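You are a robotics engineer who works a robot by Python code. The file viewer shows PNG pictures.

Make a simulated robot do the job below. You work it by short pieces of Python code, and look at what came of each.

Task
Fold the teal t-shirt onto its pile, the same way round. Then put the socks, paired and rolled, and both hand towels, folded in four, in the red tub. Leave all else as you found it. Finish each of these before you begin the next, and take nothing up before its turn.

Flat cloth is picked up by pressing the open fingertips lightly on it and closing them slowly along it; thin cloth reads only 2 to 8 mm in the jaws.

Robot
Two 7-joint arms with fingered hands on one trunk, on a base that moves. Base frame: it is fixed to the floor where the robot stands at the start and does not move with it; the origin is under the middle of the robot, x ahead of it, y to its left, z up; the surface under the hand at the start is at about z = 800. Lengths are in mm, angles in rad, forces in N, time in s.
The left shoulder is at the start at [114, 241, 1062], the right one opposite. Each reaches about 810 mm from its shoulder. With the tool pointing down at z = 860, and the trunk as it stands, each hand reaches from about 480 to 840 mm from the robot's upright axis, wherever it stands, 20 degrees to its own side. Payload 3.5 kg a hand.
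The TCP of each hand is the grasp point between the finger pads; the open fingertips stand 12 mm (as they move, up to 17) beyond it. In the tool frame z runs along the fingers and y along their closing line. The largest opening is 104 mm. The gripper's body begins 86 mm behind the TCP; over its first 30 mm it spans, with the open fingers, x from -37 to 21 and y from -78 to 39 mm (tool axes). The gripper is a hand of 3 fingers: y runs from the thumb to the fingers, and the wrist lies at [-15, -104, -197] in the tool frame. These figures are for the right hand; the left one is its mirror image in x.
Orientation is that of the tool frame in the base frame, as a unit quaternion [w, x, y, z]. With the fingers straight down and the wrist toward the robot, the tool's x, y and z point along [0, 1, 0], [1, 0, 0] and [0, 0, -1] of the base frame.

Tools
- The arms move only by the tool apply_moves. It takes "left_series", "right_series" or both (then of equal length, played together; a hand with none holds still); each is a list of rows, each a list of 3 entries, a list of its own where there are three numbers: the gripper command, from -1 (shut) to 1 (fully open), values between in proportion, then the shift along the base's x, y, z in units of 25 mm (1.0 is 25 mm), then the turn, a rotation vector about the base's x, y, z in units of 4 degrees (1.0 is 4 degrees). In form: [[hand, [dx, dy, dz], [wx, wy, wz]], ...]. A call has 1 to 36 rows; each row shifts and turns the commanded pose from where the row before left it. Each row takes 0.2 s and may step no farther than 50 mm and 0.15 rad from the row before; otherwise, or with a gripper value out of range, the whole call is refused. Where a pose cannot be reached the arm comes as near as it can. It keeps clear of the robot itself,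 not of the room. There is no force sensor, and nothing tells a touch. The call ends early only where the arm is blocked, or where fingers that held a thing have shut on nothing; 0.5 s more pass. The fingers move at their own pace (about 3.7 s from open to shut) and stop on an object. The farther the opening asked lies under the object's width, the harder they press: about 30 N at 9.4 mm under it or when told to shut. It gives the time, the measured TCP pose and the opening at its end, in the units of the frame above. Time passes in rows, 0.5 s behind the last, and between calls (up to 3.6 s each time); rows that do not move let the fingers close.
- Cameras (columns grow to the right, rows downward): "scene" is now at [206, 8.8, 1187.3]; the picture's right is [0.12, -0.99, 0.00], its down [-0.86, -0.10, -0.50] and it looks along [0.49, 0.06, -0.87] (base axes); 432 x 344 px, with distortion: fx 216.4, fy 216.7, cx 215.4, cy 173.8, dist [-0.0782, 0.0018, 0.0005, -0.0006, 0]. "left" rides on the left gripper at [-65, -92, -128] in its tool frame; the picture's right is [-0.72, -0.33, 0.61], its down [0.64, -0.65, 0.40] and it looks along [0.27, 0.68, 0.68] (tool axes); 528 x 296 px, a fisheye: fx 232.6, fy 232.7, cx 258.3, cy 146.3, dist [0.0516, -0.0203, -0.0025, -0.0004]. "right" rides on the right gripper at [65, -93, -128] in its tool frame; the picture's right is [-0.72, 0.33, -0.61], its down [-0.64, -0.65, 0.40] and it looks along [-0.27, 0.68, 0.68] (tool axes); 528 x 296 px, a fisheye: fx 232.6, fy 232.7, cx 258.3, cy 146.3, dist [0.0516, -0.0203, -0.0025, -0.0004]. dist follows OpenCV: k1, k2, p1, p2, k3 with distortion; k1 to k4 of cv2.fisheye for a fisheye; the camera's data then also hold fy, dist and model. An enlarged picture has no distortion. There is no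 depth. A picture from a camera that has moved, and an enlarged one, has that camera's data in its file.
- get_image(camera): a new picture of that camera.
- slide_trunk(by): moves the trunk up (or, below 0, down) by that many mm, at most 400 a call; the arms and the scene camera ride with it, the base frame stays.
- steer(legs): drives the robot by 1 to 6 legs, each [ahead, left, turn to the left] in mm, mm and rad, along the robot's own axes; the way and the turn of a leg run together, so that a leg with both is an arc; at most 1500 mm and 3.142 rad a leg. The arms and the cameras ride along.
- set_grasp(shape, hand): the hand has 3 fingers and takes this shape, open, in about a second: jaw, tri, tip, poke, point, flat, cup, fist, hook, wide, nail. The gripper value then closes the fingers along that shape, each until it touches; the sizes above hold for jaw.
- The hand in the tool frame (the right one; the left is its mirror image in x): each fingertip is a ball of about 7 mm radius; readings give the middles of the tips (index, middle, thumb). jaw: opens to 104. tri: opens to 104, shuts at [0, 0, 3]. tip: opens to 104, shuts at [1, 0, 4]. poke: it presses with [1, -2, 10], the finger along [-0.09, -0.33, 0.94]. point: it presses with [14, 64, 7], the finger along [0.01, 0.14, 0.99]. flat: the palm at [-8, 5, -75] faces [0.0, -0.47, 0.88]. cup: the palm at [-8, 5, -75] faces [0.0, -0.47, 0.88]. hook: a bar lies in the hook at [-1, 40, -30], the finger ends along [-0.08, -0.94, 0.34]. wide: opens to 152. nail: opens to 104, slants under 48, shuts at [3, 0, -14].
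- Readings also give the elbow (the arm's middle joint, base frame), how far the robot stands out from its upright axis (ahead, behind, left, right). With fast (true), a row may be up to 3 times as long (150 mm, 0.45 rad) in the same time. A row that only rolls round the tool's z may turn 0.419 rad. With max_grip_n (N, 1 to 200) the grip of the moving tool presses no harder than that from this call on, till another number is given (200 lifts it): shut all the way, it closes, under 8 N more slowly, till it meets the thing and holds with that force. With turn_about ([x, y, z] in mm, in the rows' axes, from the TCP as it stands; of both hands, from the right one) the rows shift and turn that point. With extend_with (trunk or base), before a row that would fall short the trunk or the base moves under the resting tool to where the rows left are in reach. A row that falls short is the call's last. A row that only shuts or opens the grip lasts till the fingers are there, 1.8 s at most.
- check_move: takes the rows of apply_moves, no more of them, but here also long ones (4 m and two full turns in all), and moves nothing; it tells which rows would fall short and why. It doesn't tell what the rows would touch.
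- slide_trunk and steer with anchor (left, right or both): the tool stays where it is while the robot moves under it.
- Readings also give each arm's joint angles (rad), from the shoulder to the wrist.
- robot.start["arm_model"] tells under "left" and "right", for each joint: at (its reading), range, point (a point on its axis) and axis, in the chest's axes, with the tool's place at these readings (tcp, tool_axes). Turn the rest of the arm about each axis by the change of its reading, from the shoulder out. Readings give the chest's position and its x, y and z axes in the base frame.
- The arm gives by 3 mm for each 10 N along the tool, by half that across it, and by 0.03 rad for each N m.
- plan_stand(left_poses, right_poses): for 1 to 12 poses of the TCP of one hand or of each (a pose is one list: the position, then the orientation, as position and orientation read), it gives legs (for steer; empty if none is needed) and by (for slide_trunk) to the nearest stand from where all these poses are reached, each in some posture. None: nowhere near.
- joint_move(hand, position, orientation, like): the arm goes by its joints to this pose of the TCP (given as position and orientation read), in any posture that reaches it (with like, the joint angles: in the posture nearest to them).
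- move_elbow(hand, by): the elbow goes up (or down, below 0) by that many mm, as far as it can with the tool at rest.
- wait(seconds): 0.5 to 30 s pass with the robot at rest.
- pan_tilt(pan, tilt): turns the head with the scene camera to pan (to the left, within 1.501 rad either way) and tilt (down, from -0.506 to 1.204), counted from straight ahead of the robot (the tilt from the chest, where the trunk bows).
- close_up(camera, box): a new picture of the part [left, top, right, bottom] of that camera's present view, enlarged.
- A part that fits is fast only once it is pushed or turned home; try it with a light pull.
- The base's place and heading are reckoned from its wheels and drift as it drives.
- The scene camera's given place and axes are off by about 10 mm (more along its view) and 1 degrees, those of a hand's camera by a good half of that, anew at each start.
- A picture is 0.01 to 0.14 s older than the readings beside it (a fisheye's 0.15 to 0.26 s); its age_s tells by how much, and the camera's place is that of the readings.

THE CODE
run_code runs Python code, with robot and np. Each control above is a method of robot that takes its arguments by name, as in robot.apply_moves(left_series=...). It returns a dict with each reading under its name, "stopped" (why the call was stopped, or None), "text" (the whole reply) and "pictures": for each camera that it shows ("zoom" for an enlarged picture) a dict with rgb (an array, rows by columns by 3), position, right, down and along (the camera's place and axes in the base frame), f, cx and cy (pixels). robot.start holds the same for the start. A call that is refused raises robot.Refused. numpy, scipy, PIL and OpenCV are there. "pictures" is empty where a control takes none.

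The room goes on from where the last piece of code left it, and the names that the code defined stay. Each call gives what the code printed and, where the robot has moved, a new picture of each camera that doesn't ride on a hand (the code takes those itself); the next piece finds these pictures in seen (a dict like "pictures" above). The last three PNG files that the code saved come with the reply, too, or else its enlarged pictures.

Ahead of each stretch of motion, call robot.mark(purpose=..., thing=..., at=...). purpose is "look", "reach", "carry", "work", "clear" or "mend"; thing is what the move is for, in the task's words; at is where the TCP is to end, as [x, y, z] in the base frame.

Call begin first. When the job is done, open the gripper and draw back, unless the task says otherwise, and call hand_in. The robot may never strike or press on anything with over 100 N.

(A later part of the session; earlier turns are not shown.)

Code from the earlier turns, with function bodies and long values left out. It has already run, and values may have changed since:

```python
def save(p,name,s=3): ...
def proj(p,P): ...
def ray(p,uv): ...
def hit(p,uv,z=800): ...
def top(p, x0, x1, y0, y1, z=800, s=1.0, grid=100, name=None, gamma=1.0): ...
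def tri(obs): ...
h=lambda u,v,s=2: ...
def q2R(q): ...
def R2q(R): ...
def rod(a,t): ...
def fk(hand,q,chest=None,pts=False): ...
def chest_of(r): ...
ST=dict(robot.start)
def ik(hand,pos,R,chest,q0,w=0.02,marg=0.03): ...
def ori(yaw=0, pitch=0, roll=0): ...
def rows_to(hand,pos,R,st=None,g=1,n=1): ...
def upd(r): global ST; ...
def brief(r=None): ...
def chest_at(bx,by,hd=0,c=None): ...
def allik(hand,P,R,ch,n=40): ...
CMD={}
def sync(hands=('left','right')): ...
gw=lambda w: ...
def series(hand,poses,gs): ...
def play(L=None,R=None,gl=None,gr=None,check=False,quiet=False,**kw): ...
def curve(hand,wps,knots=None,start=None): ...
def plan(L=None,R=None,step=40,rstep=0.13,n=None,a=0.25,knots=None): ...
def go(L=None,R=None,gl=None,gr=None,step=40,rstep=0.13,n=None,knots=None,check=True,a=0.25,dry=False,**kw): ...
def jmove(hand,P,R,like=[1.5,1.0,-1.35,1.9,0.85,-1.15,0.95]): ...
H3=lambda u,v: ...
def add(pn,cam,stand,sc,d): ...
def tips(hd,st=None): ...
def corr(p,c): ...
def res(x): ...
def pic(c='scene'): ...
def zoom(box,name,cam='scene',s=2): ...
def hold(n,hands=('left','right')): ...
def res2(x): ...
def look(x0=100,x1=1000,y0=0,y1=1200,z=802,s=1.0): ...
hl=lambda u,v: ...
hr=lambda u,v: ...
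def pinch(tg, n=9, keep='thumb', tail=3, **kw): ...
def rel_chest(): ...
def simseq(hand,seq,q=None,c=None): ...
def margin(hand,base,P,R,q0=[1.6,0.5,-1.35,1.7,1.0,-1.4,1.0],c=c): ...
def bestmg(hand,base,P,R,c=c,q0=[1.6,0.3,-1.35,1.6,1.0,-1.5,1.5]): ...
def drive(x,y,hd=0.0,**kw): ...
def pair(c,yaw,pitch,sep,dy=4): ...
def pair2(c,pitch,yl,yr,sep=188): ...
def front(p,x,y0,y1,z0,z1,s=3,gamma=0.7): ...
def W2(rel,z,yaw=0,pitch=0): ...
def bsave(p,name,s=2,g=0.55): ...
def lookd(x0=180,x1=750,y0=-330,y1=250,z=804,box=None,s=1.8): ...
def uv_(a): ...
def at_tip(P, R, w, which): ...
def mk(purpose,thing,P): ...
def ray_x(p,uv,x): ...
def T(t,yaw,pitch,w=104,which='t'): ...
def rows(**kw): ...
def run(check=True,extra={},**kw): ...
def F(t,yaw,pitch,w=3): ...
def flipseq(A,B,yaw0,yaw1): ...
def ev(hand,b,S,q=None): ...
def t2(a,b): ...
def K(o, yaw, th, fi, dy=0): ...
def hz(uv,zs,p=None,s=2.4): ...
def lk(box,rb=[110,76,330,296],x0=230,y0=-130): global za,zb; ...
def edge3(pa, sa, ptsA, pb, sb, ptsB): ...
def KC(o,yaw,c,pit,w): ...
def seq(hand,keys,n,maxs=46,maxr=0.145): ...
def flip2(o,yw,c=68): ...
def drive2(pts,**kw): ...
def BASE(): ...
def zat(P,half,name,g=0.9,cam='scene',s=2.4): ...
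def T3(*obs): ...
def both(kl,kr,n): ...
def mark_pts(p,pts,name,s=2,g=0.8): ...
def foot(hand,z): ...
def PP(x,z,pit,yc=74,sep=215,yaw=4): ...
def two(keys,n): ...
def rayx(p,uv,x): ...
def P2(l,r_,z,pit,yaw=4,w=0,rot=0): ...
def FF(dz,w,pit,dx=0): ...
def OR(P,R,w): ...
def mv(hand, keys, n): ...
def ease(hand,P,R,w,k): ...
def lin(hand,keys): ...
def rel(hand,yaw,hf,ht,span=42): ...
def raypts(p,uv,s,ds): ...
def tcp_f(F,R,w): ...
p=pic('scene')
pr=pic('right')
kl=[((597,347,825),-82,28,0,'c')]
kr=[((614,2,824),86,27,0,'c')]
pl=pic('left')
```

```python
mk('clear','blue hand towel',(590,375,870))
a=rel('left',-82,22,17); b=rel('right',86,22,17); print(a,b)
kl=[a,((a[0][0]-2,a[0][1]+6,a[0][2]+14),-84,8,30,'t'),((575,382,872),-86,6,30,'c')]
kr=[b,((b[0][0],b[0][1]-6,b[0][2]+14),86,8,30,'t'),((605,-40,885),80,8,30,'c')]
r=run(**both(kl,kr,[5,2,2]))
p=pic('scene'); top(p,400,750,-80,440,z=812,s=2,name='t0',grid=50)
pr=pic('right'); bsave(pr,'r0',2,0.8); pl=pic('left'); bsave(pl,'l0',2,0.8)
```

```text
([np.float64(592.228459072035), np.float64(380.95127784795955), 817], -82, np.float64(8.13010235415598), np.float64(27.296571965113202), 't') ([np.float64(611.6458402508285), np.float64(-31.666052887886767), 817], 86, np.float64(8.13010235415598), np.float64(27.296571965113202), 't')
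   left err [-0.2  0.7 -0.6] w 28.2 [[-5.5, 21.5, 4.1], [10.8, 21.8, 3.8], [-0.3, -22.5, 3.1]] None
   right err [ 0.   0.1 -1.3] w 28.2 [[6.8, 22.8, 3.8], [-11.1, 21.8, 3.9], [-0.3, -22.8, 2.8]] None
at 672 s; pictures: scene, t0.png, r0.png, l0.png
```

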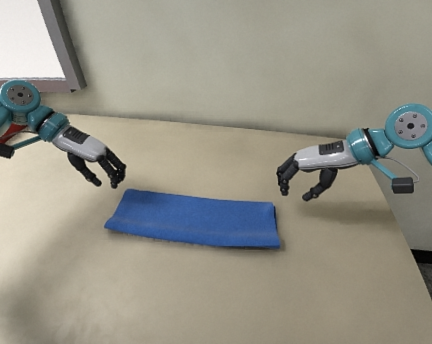

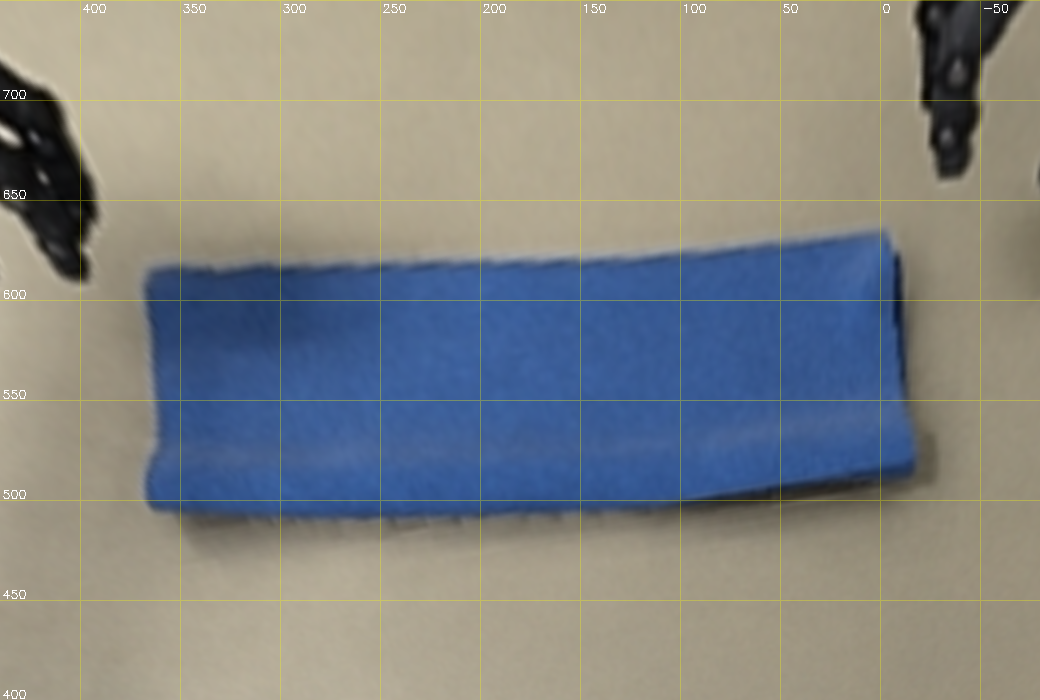

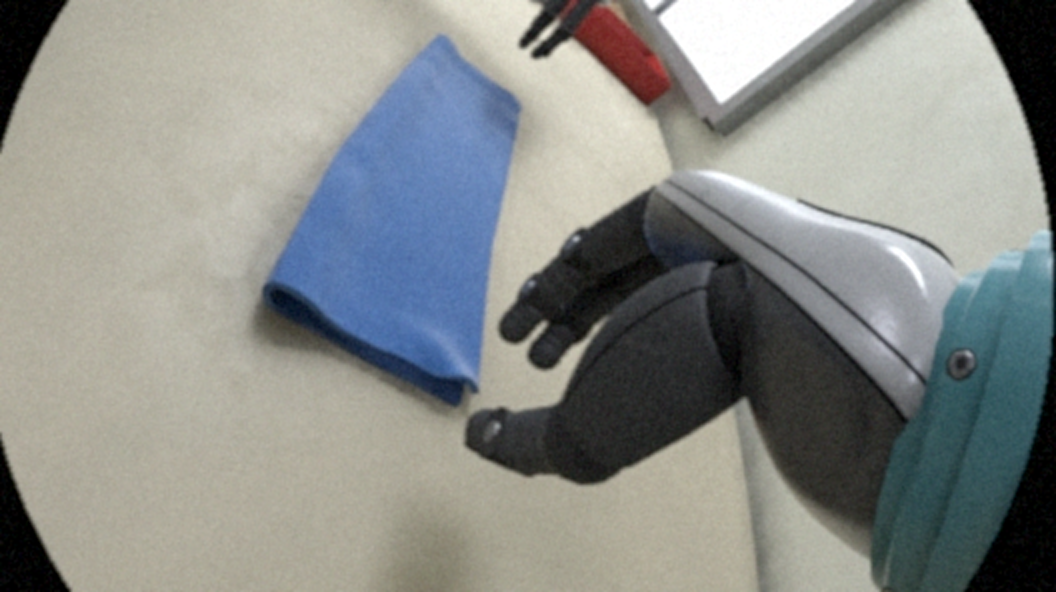

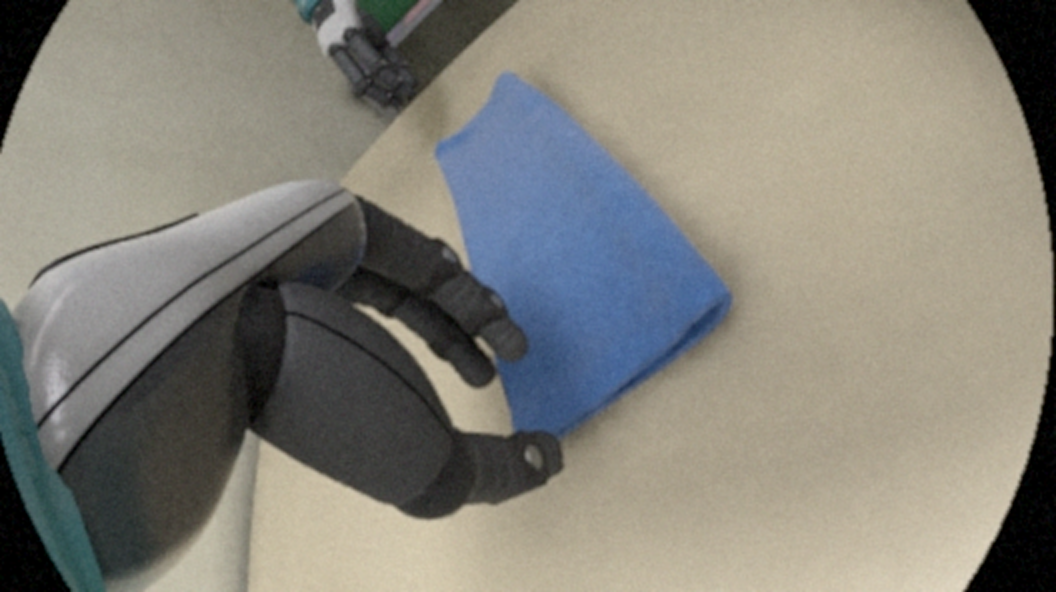

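```python
E=np.array([557,363.]); yaw=-90; u=uv_(yaw)[:2]; o=E-11*u
mk('reach','blue hand towel',(557,355,814))
kl=[K(o,yaw,(0,48),(45,53))]
r=run(left=seq('left',kl,[7]),right=seq('right',[((490,-130,960),45,12,30,'c')],[7]))
z1=zat((557,362,810),60,'l0',cam='left',s=2,g=0.8)
za=zat((557,350,810),36,'s0')
```

```text
left err [-0.2  0.5 -0.3] w 28.2 [[-5.5, 21.5, 4.1], [10.8, 21.8, 3.8], [-0.3, -22.5, 3.1]] None
   right err [ 1.  -0.3 -1. ] w 28.2 [[6.8, 22.8, 3.8], [-11.1, 21.8, 3.9], [-0.3, -22.8, 2.8]] None
at 675 s; pictures: scene, l0.png, z0.png, s0.png
```

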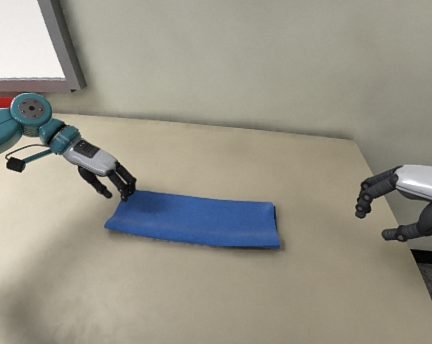

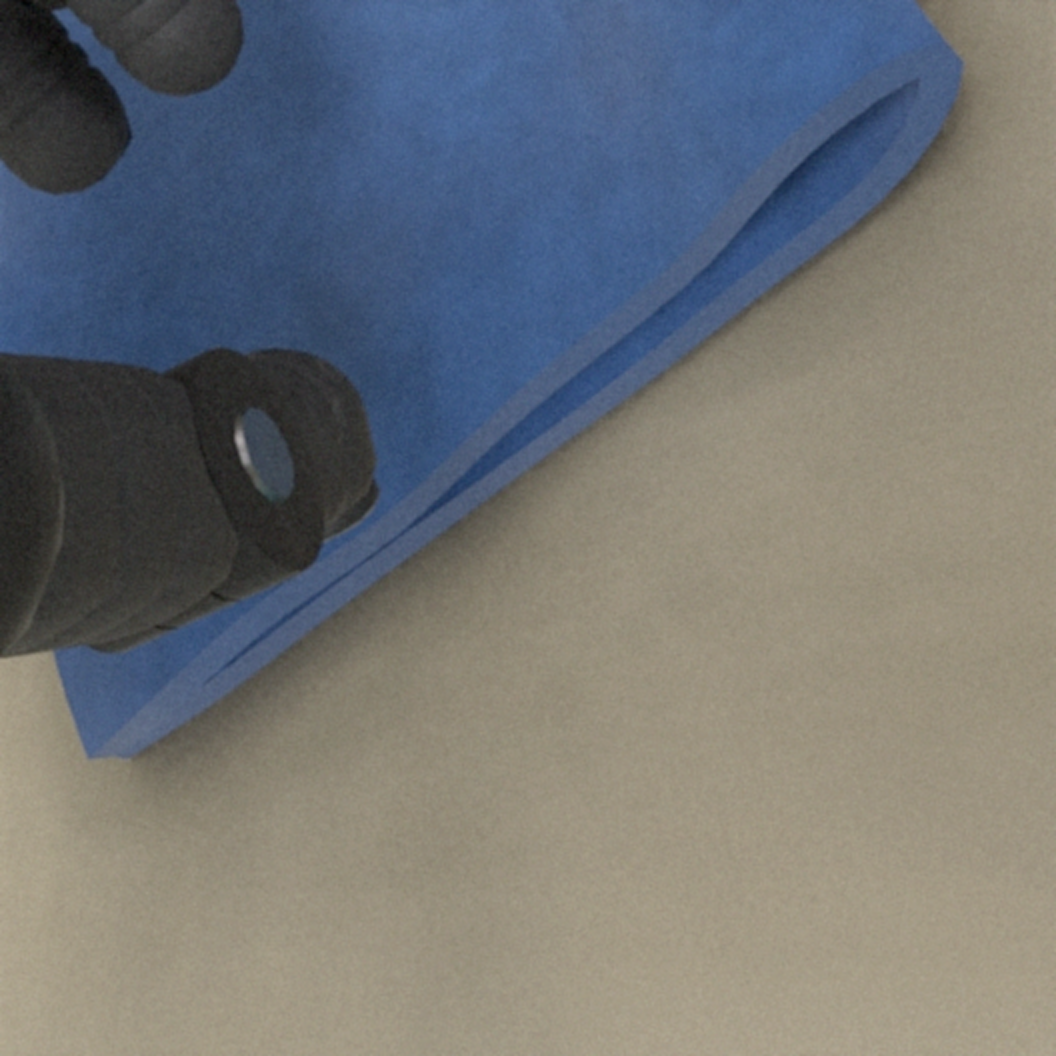

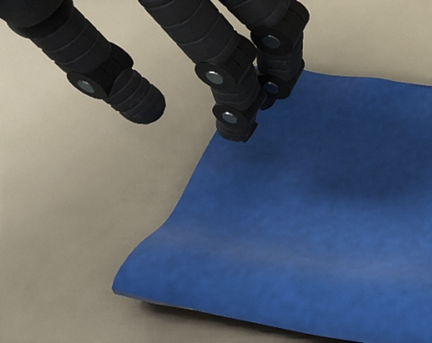

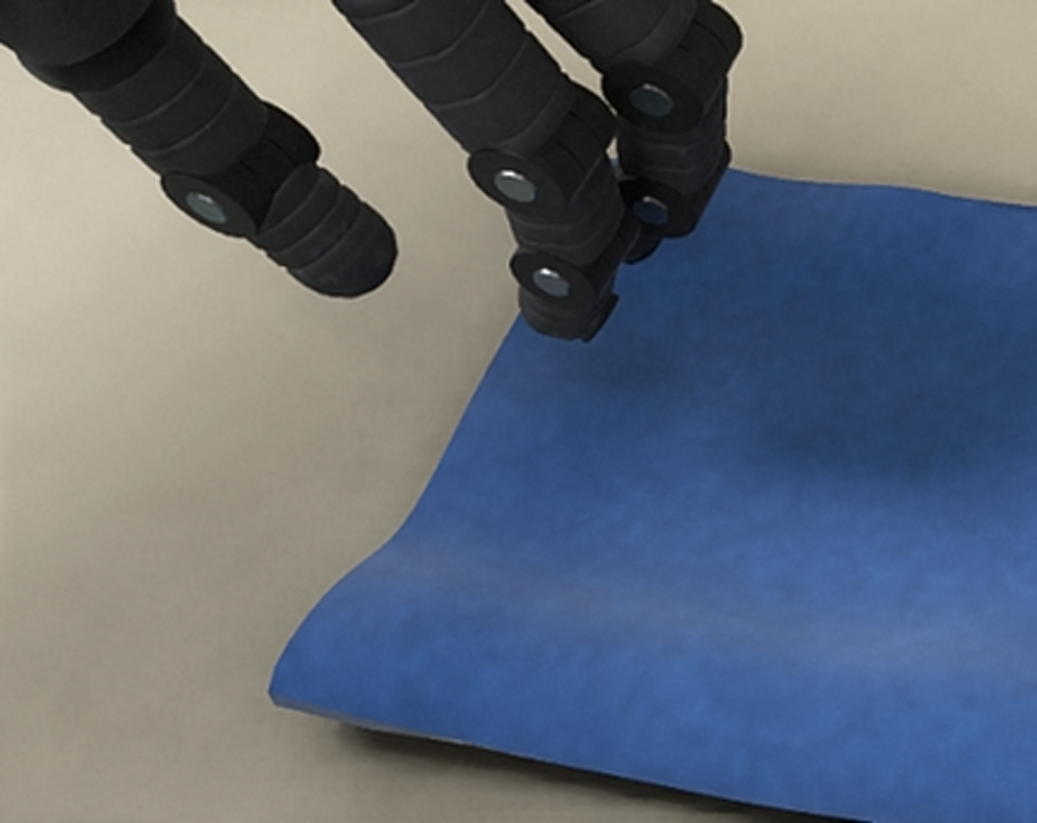

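```python
print(hit(z1,np.array([[132,757],[400,568],[560,448],[700,345]])/2,801.5))
print(hit(z1,np.array([[88,757],[400,503],[560,360],[680,258]])/2,811))
print(hit(za,np.array([[520,318],[440,465]])/2.4,811))
print(tips('left'))
```

```text
[[616.69595864 361.71064464 801.5       ]
 [575.32629854 361.66038898 801.5       ]
 [552.3746093  360.9781948  801.5       ]
 [533.48269779 360.59230508 801.5       ]]
[[615.36463932 363.9297443  811.        ]
 [567.77366639 360.95702668 811.        ]
 [544.67728729 358.39430619 811.        ]
 [528.31230116 357.02108633 811.        ]]
[[575.88080526 362.49856599 811.        ]
 [543.26558933 360.2902553  811.        ]]
[[551.27243479 330.65132206 852.52046834]
 [567.56963377 330.36892163 852.95813851]
 [556.57219114 374.37197668 847.5750723 ]]
at 675 s; pictures: none, as the robot has not moved
```

```python
E=np.array([557,361.]); o=E-11*u
r=run(left=seq('left',[K(o,yaw,(0,16),(45,22)),K(o,yaw,(0,6.6),(45,11)),K(o,yaw,(1,6.6),(34,11))],[2,2,4]))
print(tips('left'))
z1=zat((557,358,810),55,'l0',cam='left',s=2,g=0.8)
za=zat((557,350,810),30,'s0')
```

```text
left err [-0.3 -0.8  2.5] w 19.2 [[-5.9, 14.3, 2.8], [11.0, 15.9, 1.4], [-2.6, -7.4, 0.2]] None
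[[550.77757815 339.74451934 814.24955323]
 [567.66834716 338.36663682 815.96225925]
 [554.11796035 361.57219352 813.28286465]]
at 677 s; pictures: scene, l0.png, z0.png, s0.png
```

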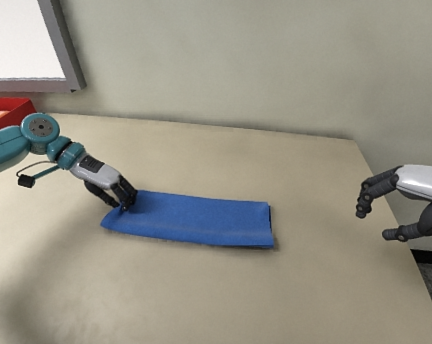

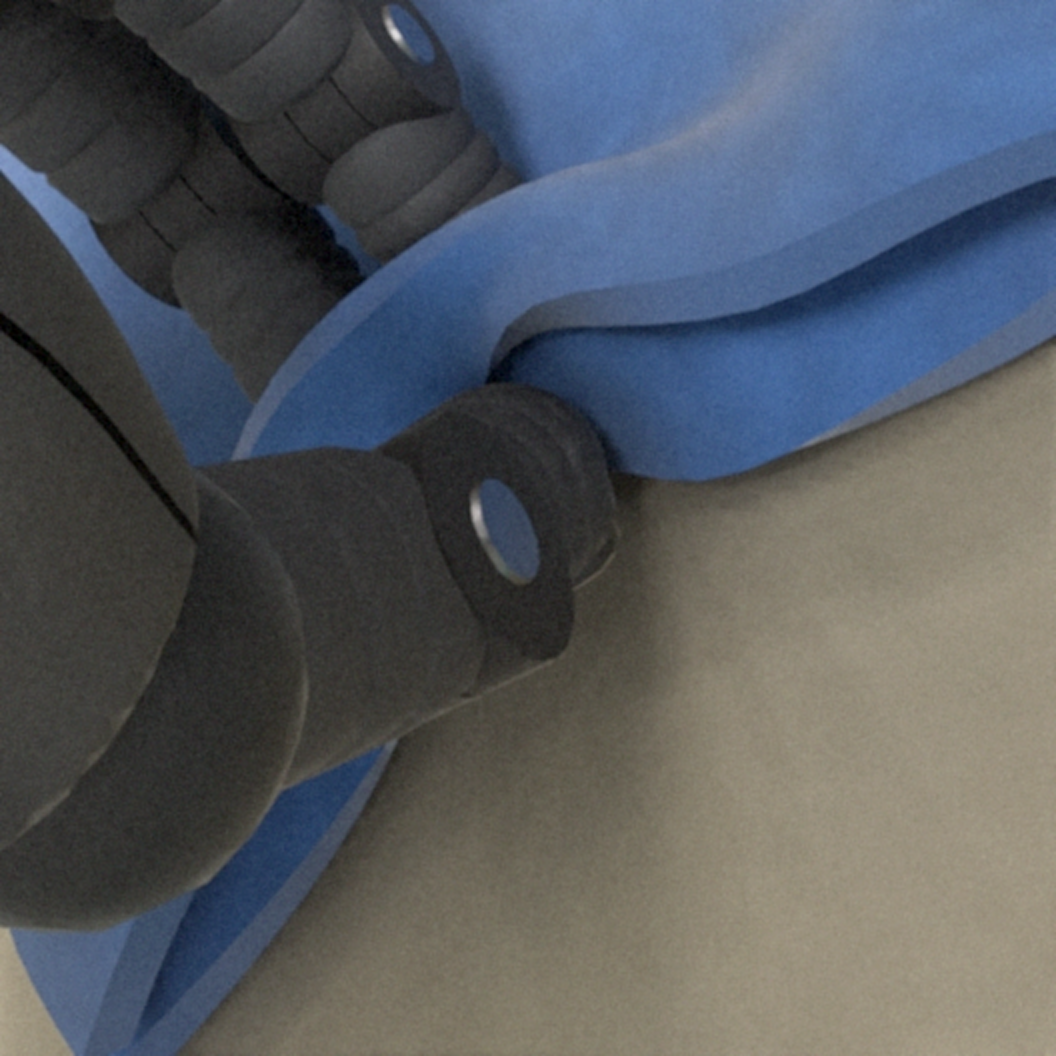

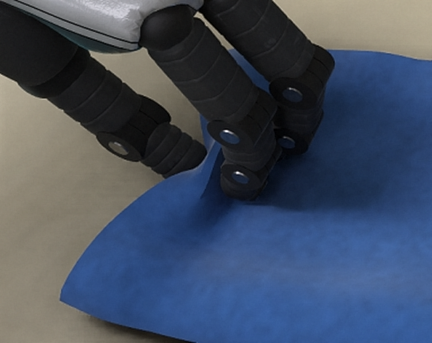

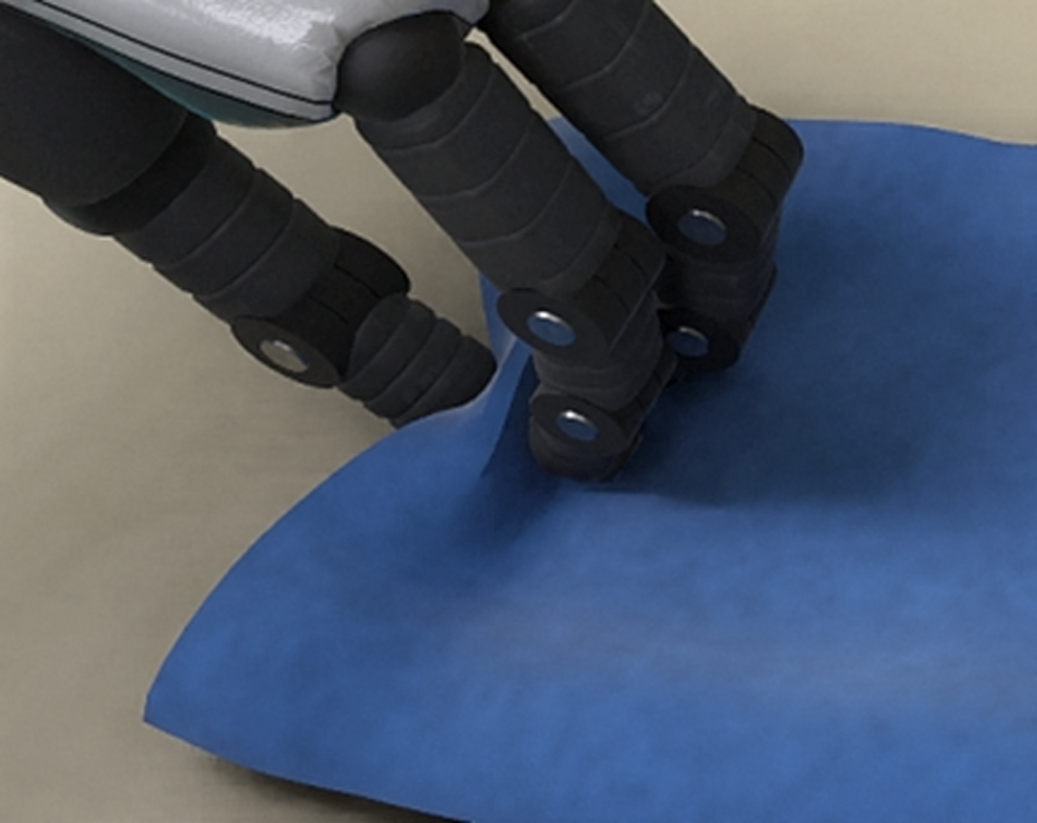

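```python
P=CMD['left'][0]; print(P)
r=run(left=seq('left',[((P[0],P[1],812.5),-90,7,6,'c'),((P[0],P[1],813),-90,8,0,'c'),((P[0],P[1],813),-90,8,0,'c')],[2,1,2]),extra=dict(max_grip_n=20))
mk('work','blue hand towel',(557,345,860))
r=run(left=seq('left',[((P[0],P[1]-8,860),-88,12,0,'c')],[3]))
print(tips('left'))
z1=zat((557,345,850),70,'l0',cam='left',s=2,g=0.8)
za=zat((557,340,840),36,'s0')
```

```text
[557.         355.05693112 812.24876577]
   left err [ 0.3 -0.3  2.7] w 11.5 [[-6.5, 12.1, 2.9], [10.9, 9.8, 2.3], [-1.3, -7.9, 0.7]] None
   left err [-0.4  0.1  0.2] w 7.2 [[-6.1, 11.6, 4.0], [10.6, 8.5, 3.8], [-0.8, -7.4, 2.5]] None
[[550.93993667 334.81138377 858.69804429]
 [567.51754894 338.48519762 858.22279376]
 [555.55138299 353.88895921 856.22404389]]
at 679 s; pictures: scene, l0.png, z0.png, s0.png
```

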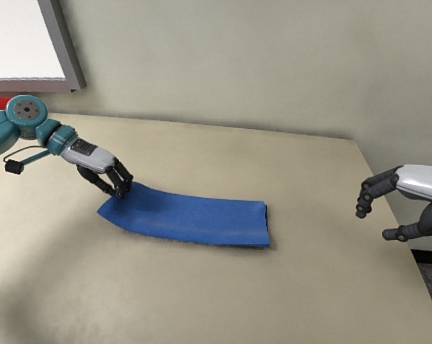

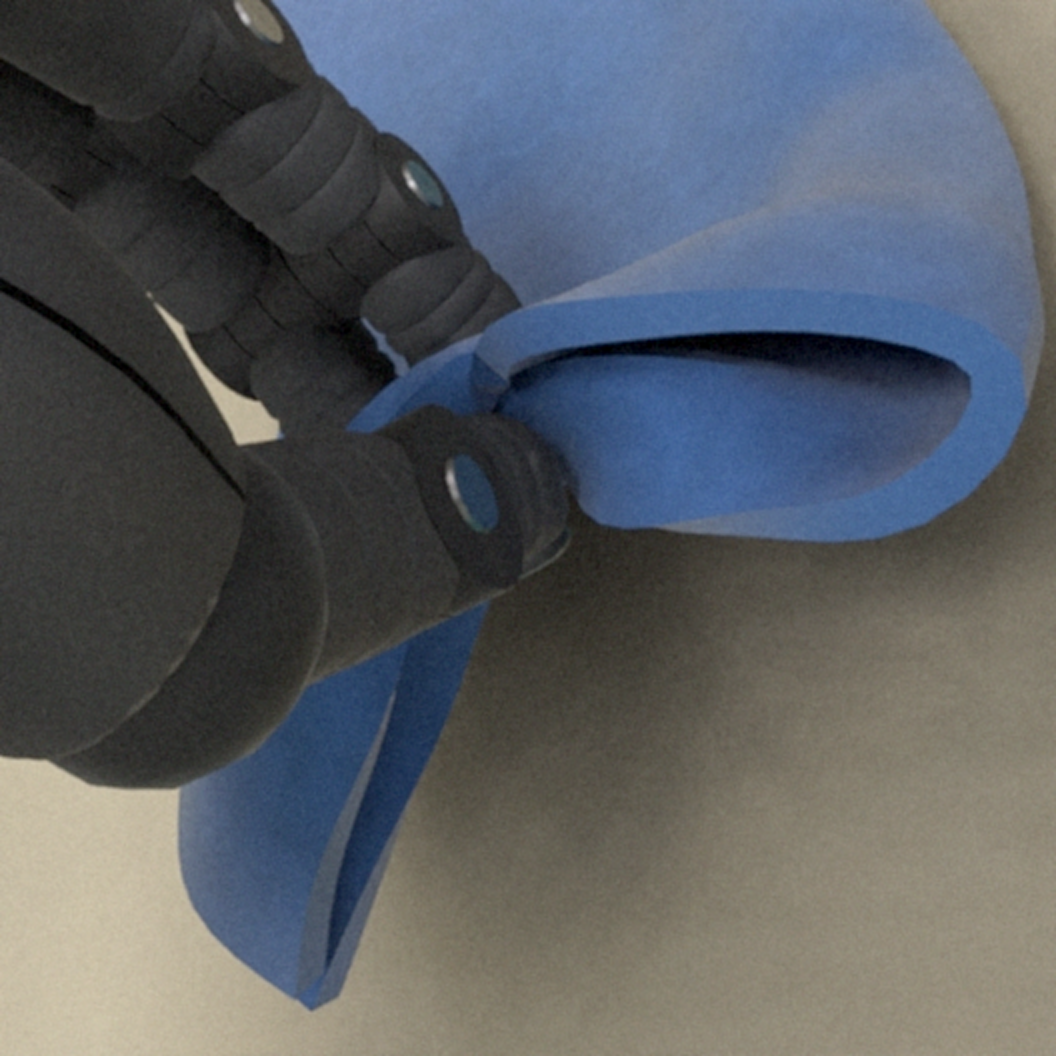

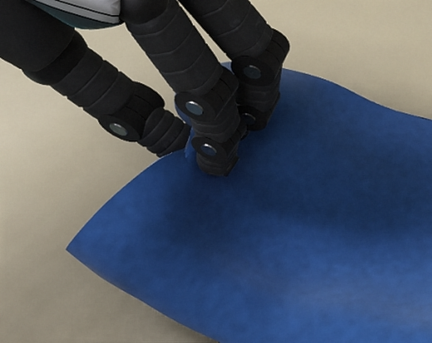

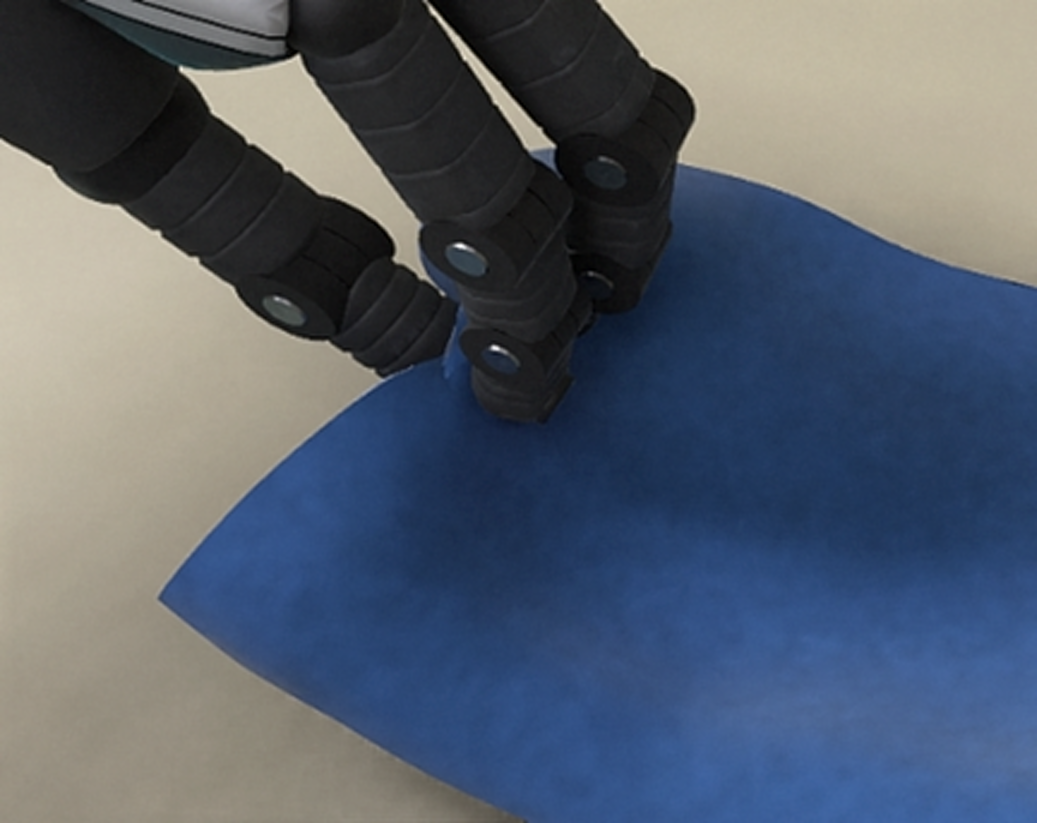

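```python
mk('carry','blue hand towel',(715,290,1310))
kl=[((557,305,960),-82,18,0,'c'),((560,250,1080),-70,24,0,'c'),((590,225,1190),-48,28,0,'c'),((650,250,1270),-22,30,0,'c'),((715,290,1310),0,30,0,'c')]
r=run(left=seq('left',kl,[3,3,4,4,4]))
r=robot.pan_tilt(pan=0.38,tilt=0.5); upd(r)
p=pic('scene'); bsave(p,'s0',2.4,0.9)
pr=pic('right'); bsave(pr,'r0',2,0.8); pl=pic('left'); bsave(pl,'l0',2,0.8)
```

```text
left err [-0.9  1.  -0.2] w 5.5 [[-6.7, 7.8, 3.1], [11.2, 10.2, 3.8], [4.5, -6.2, 0.8]] None
at 686 s; pictures: scene, s0.png, r0.png, l0.png
```

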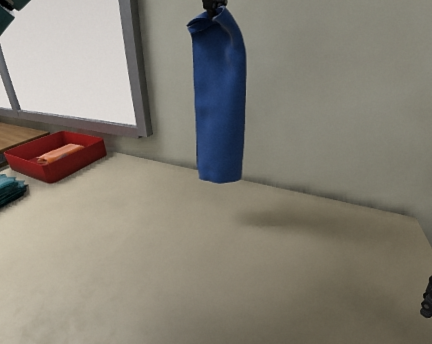

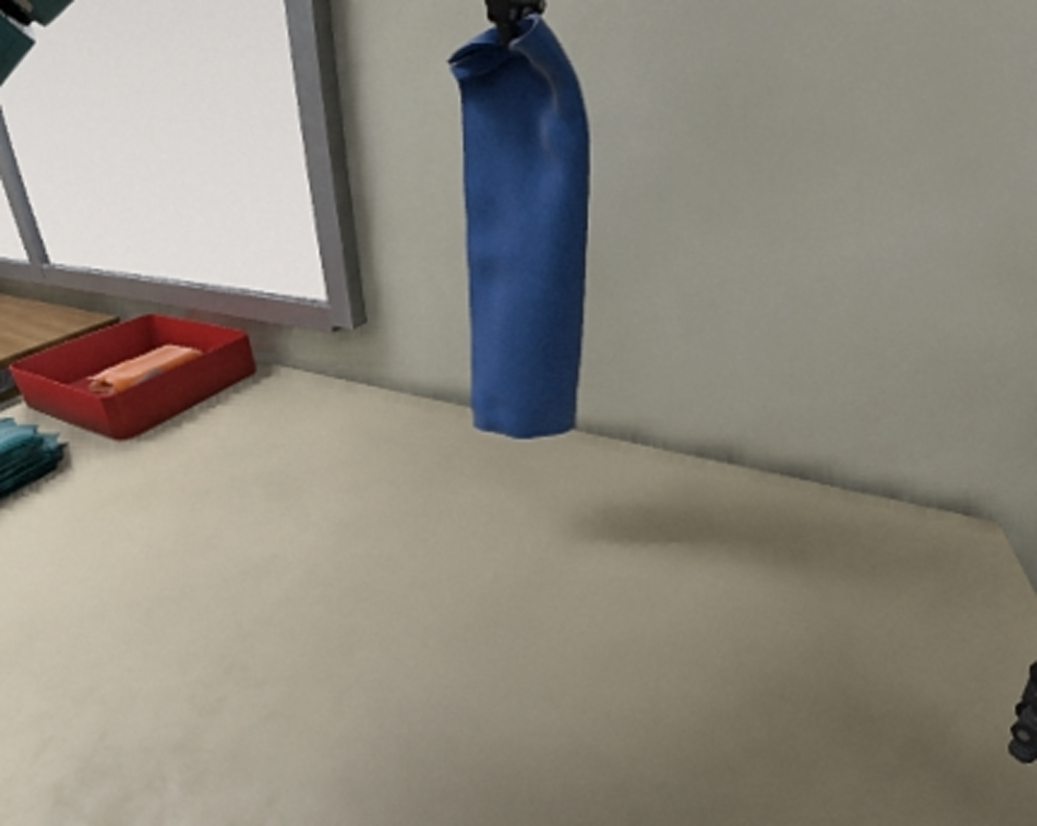

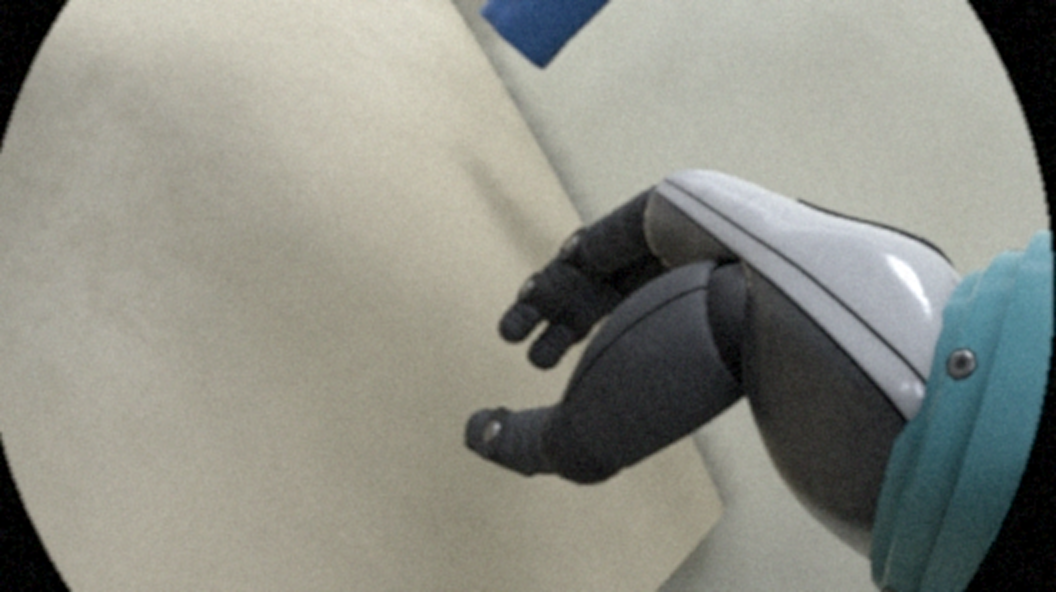

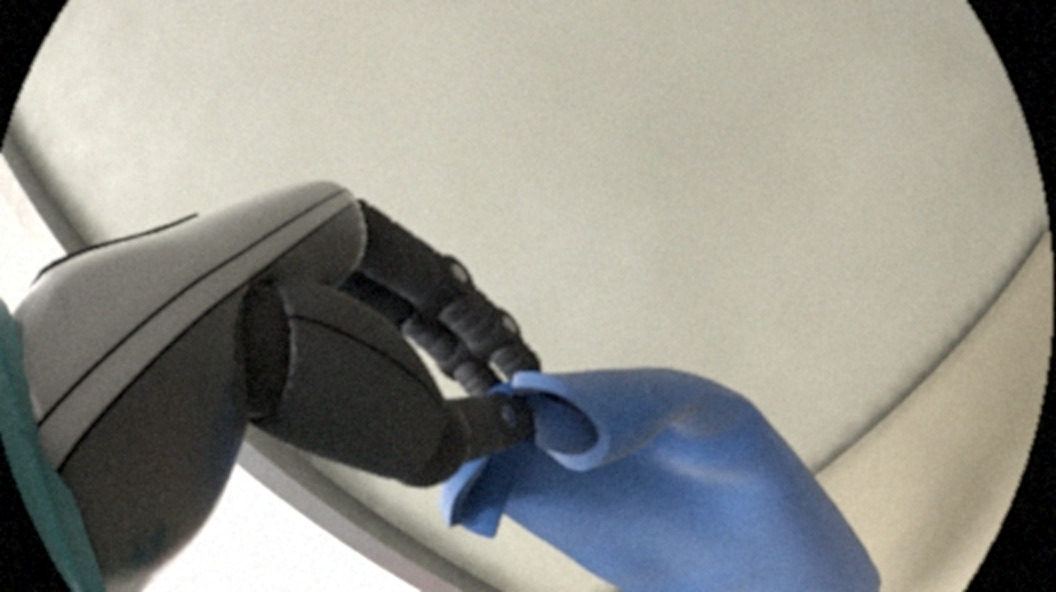

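```python
r=robot.wait(seconds=0.5) if False else None
z1=zat((715,290,1300),55,'l0',cam='left',s=2,g=0.7)
za=zat((715,290,1280),28,'s0',g=0.6)
zb=zat((735,290,950),36,'s1',g=0.7)
brief(); print(ST['left_fingertips'])
```

```text
t 684.8 stopped None base [39.1, 66.3, 0.009] chest [136.4, 68.7, 1065.6] trunk [-160.0, 594.0]
  left [714.1, 290.6, 1309.8] [0.183, 0.682, 0.683, 0.185] w 4.5 q [2.616, 0.525, -1.559, 1.122, 1.335, -1.255, 0.628] elb [350.0, 437.0, 1253.0]
  right [490.6, -130.5, 959.3] [0.041, 0.378, 0.92, 0.095] w 28.2 q [1.752, 1.386, -1.173, 2.407, 1.553, -0.967, 0.309] elb [241.0, -463.0, 1064.0]
[[-6.7, 7.8, 3.1], [9.6, 10.8, 4.3], [3.8, -5.6, 0.7]]
at 690 s; pictures: s0.png, z0.png, s1.png
```

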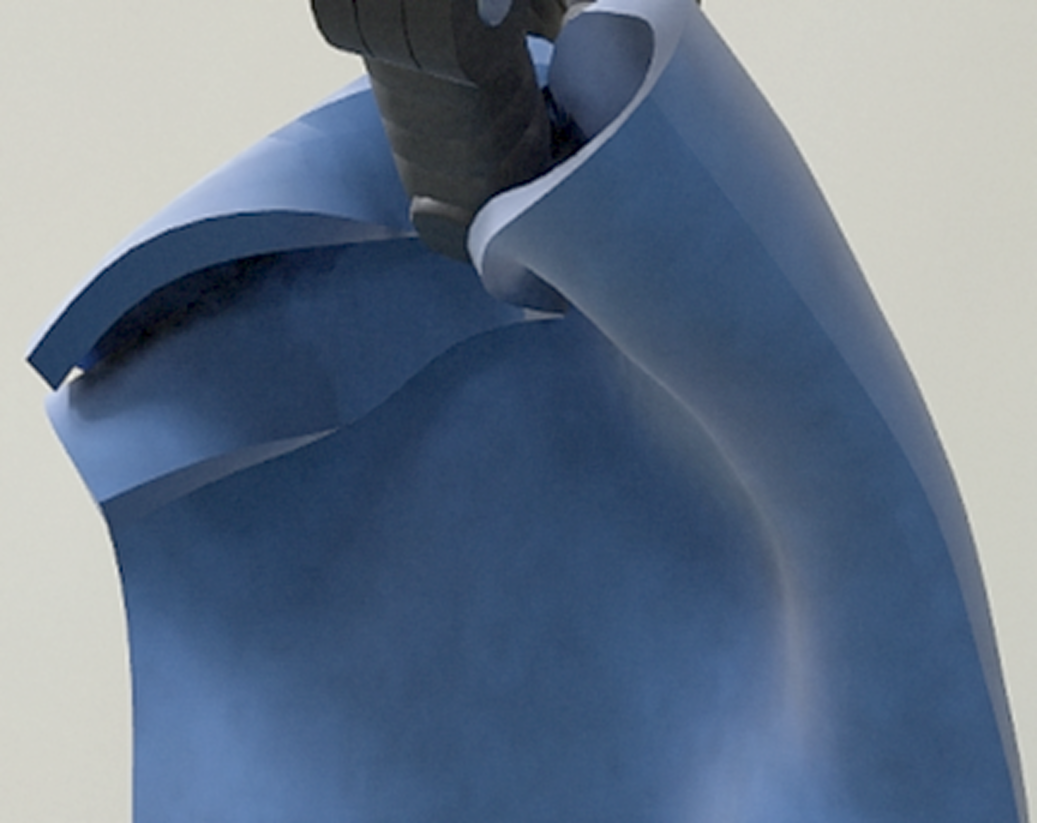

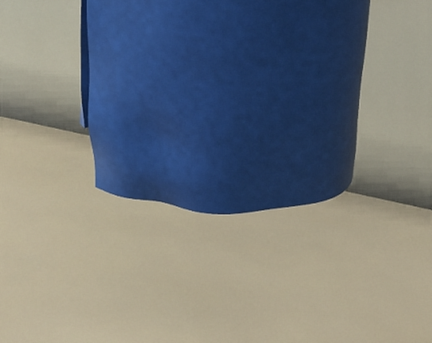

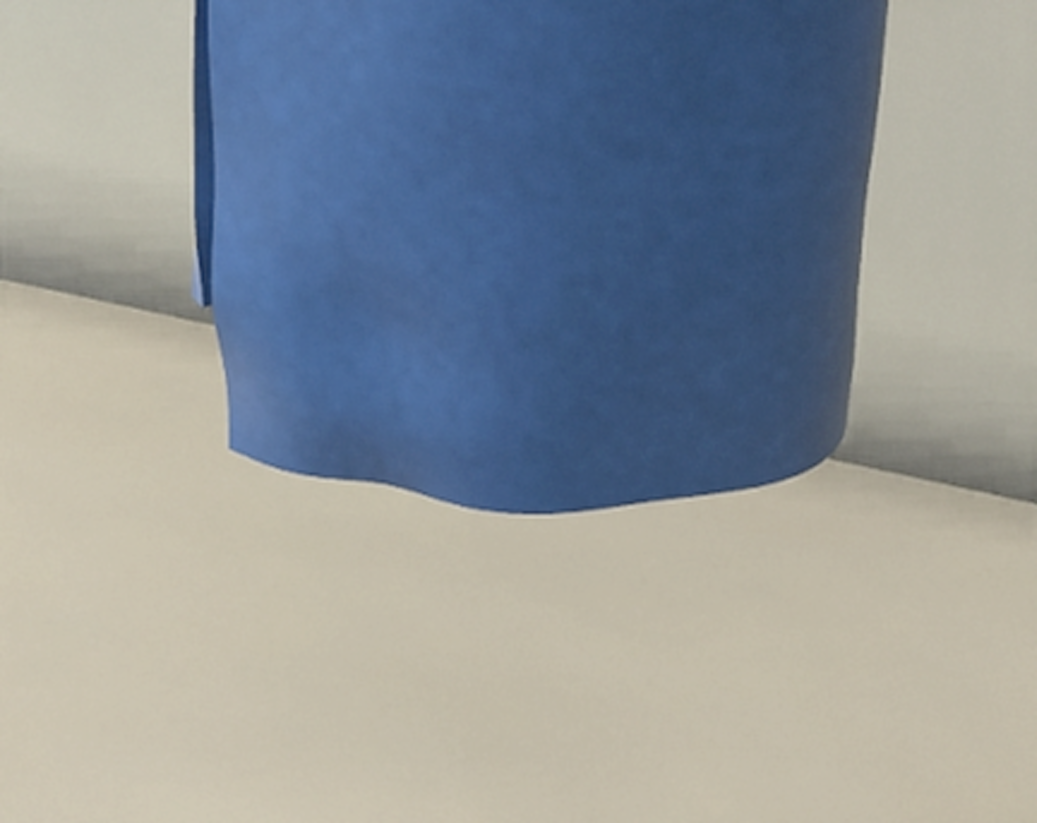

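View /workdir/runs/start0/l0.png

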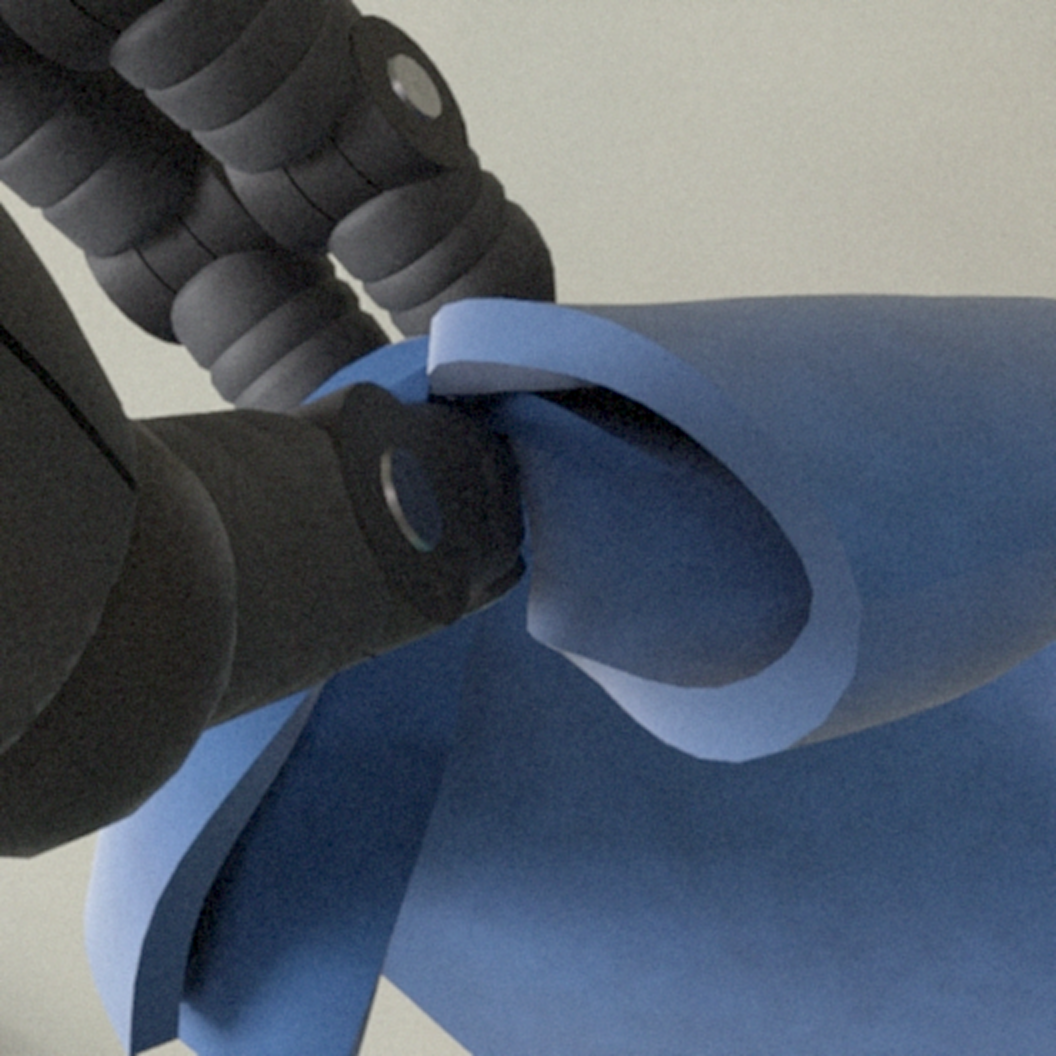

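```python
r=robot.get_image(camera='left'); print(r['text'][:1500])
z1=zat((715,290,1305),30,'l0',cam='left',s=2,g=0.55)
za=zat((715,290,1295),18,'s0',g=0.5)
```

```text
taken
at 690 s; pictures: l0.png, z0.png, s0.png
```

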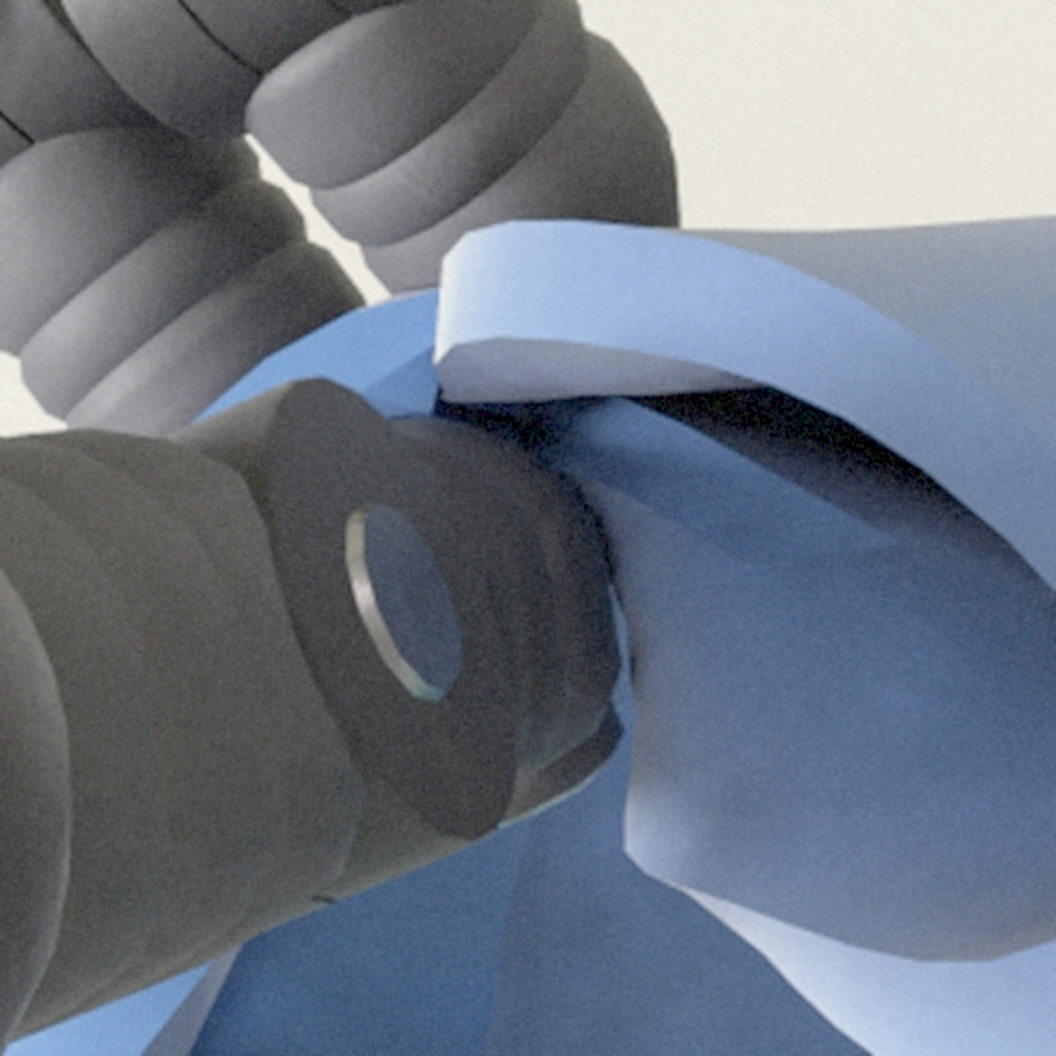

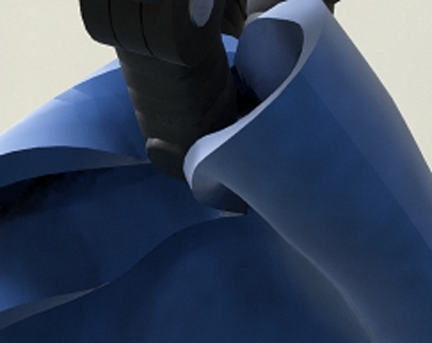

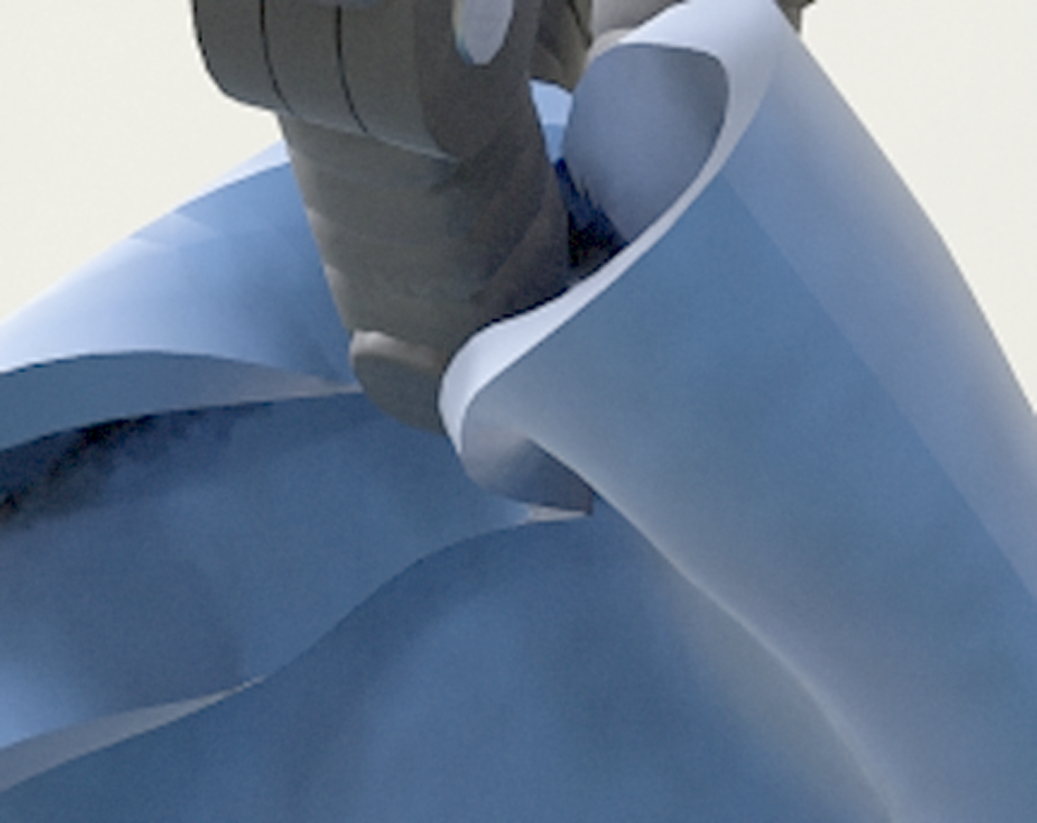

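```python
mk('carry','blue hand towel',(706,1140,1310))
r=drive2([(30,917,0)])
r=robot.pan_tilt(pan=0.38,tilt=0.58); upd(r); brief()
p=pic('scene'); bsave(p,'s0',2.4,0.9)
pr=pic('right'); bsave(pr,'r0',2,0.8); pl=pic('left'); bsave(pl,'l0',2,0.8)
```

```text
base [30.4, 934.7, 0.001] None
t 695.4 stopped None base [30.4, 934.9, 0.001] chest [128.1, 931.8, 1065.6] trunk [-160.0, 594.0]
  left [707.1, 1150.2, 1309.8] [0.183, 0.684, 0.681, 0.185] w 4.5 q [2.616, 0.525, -1.559, 1.122, 1.335, -1.255, 0.628] elb [344.0, 1299.0, 1253.0]
  right [481.1, 730.5, 959.3] [0.041, 0.381, 0.919, 0.095] w 28.2 q [1.752, 1.386, -1.173, 2.407, 1.553, -0.967, 0.309] elb [230.0, 400.0, 1064.0]
at 696 s; pictures: scene, s0.png, r0.png, l0.png
```

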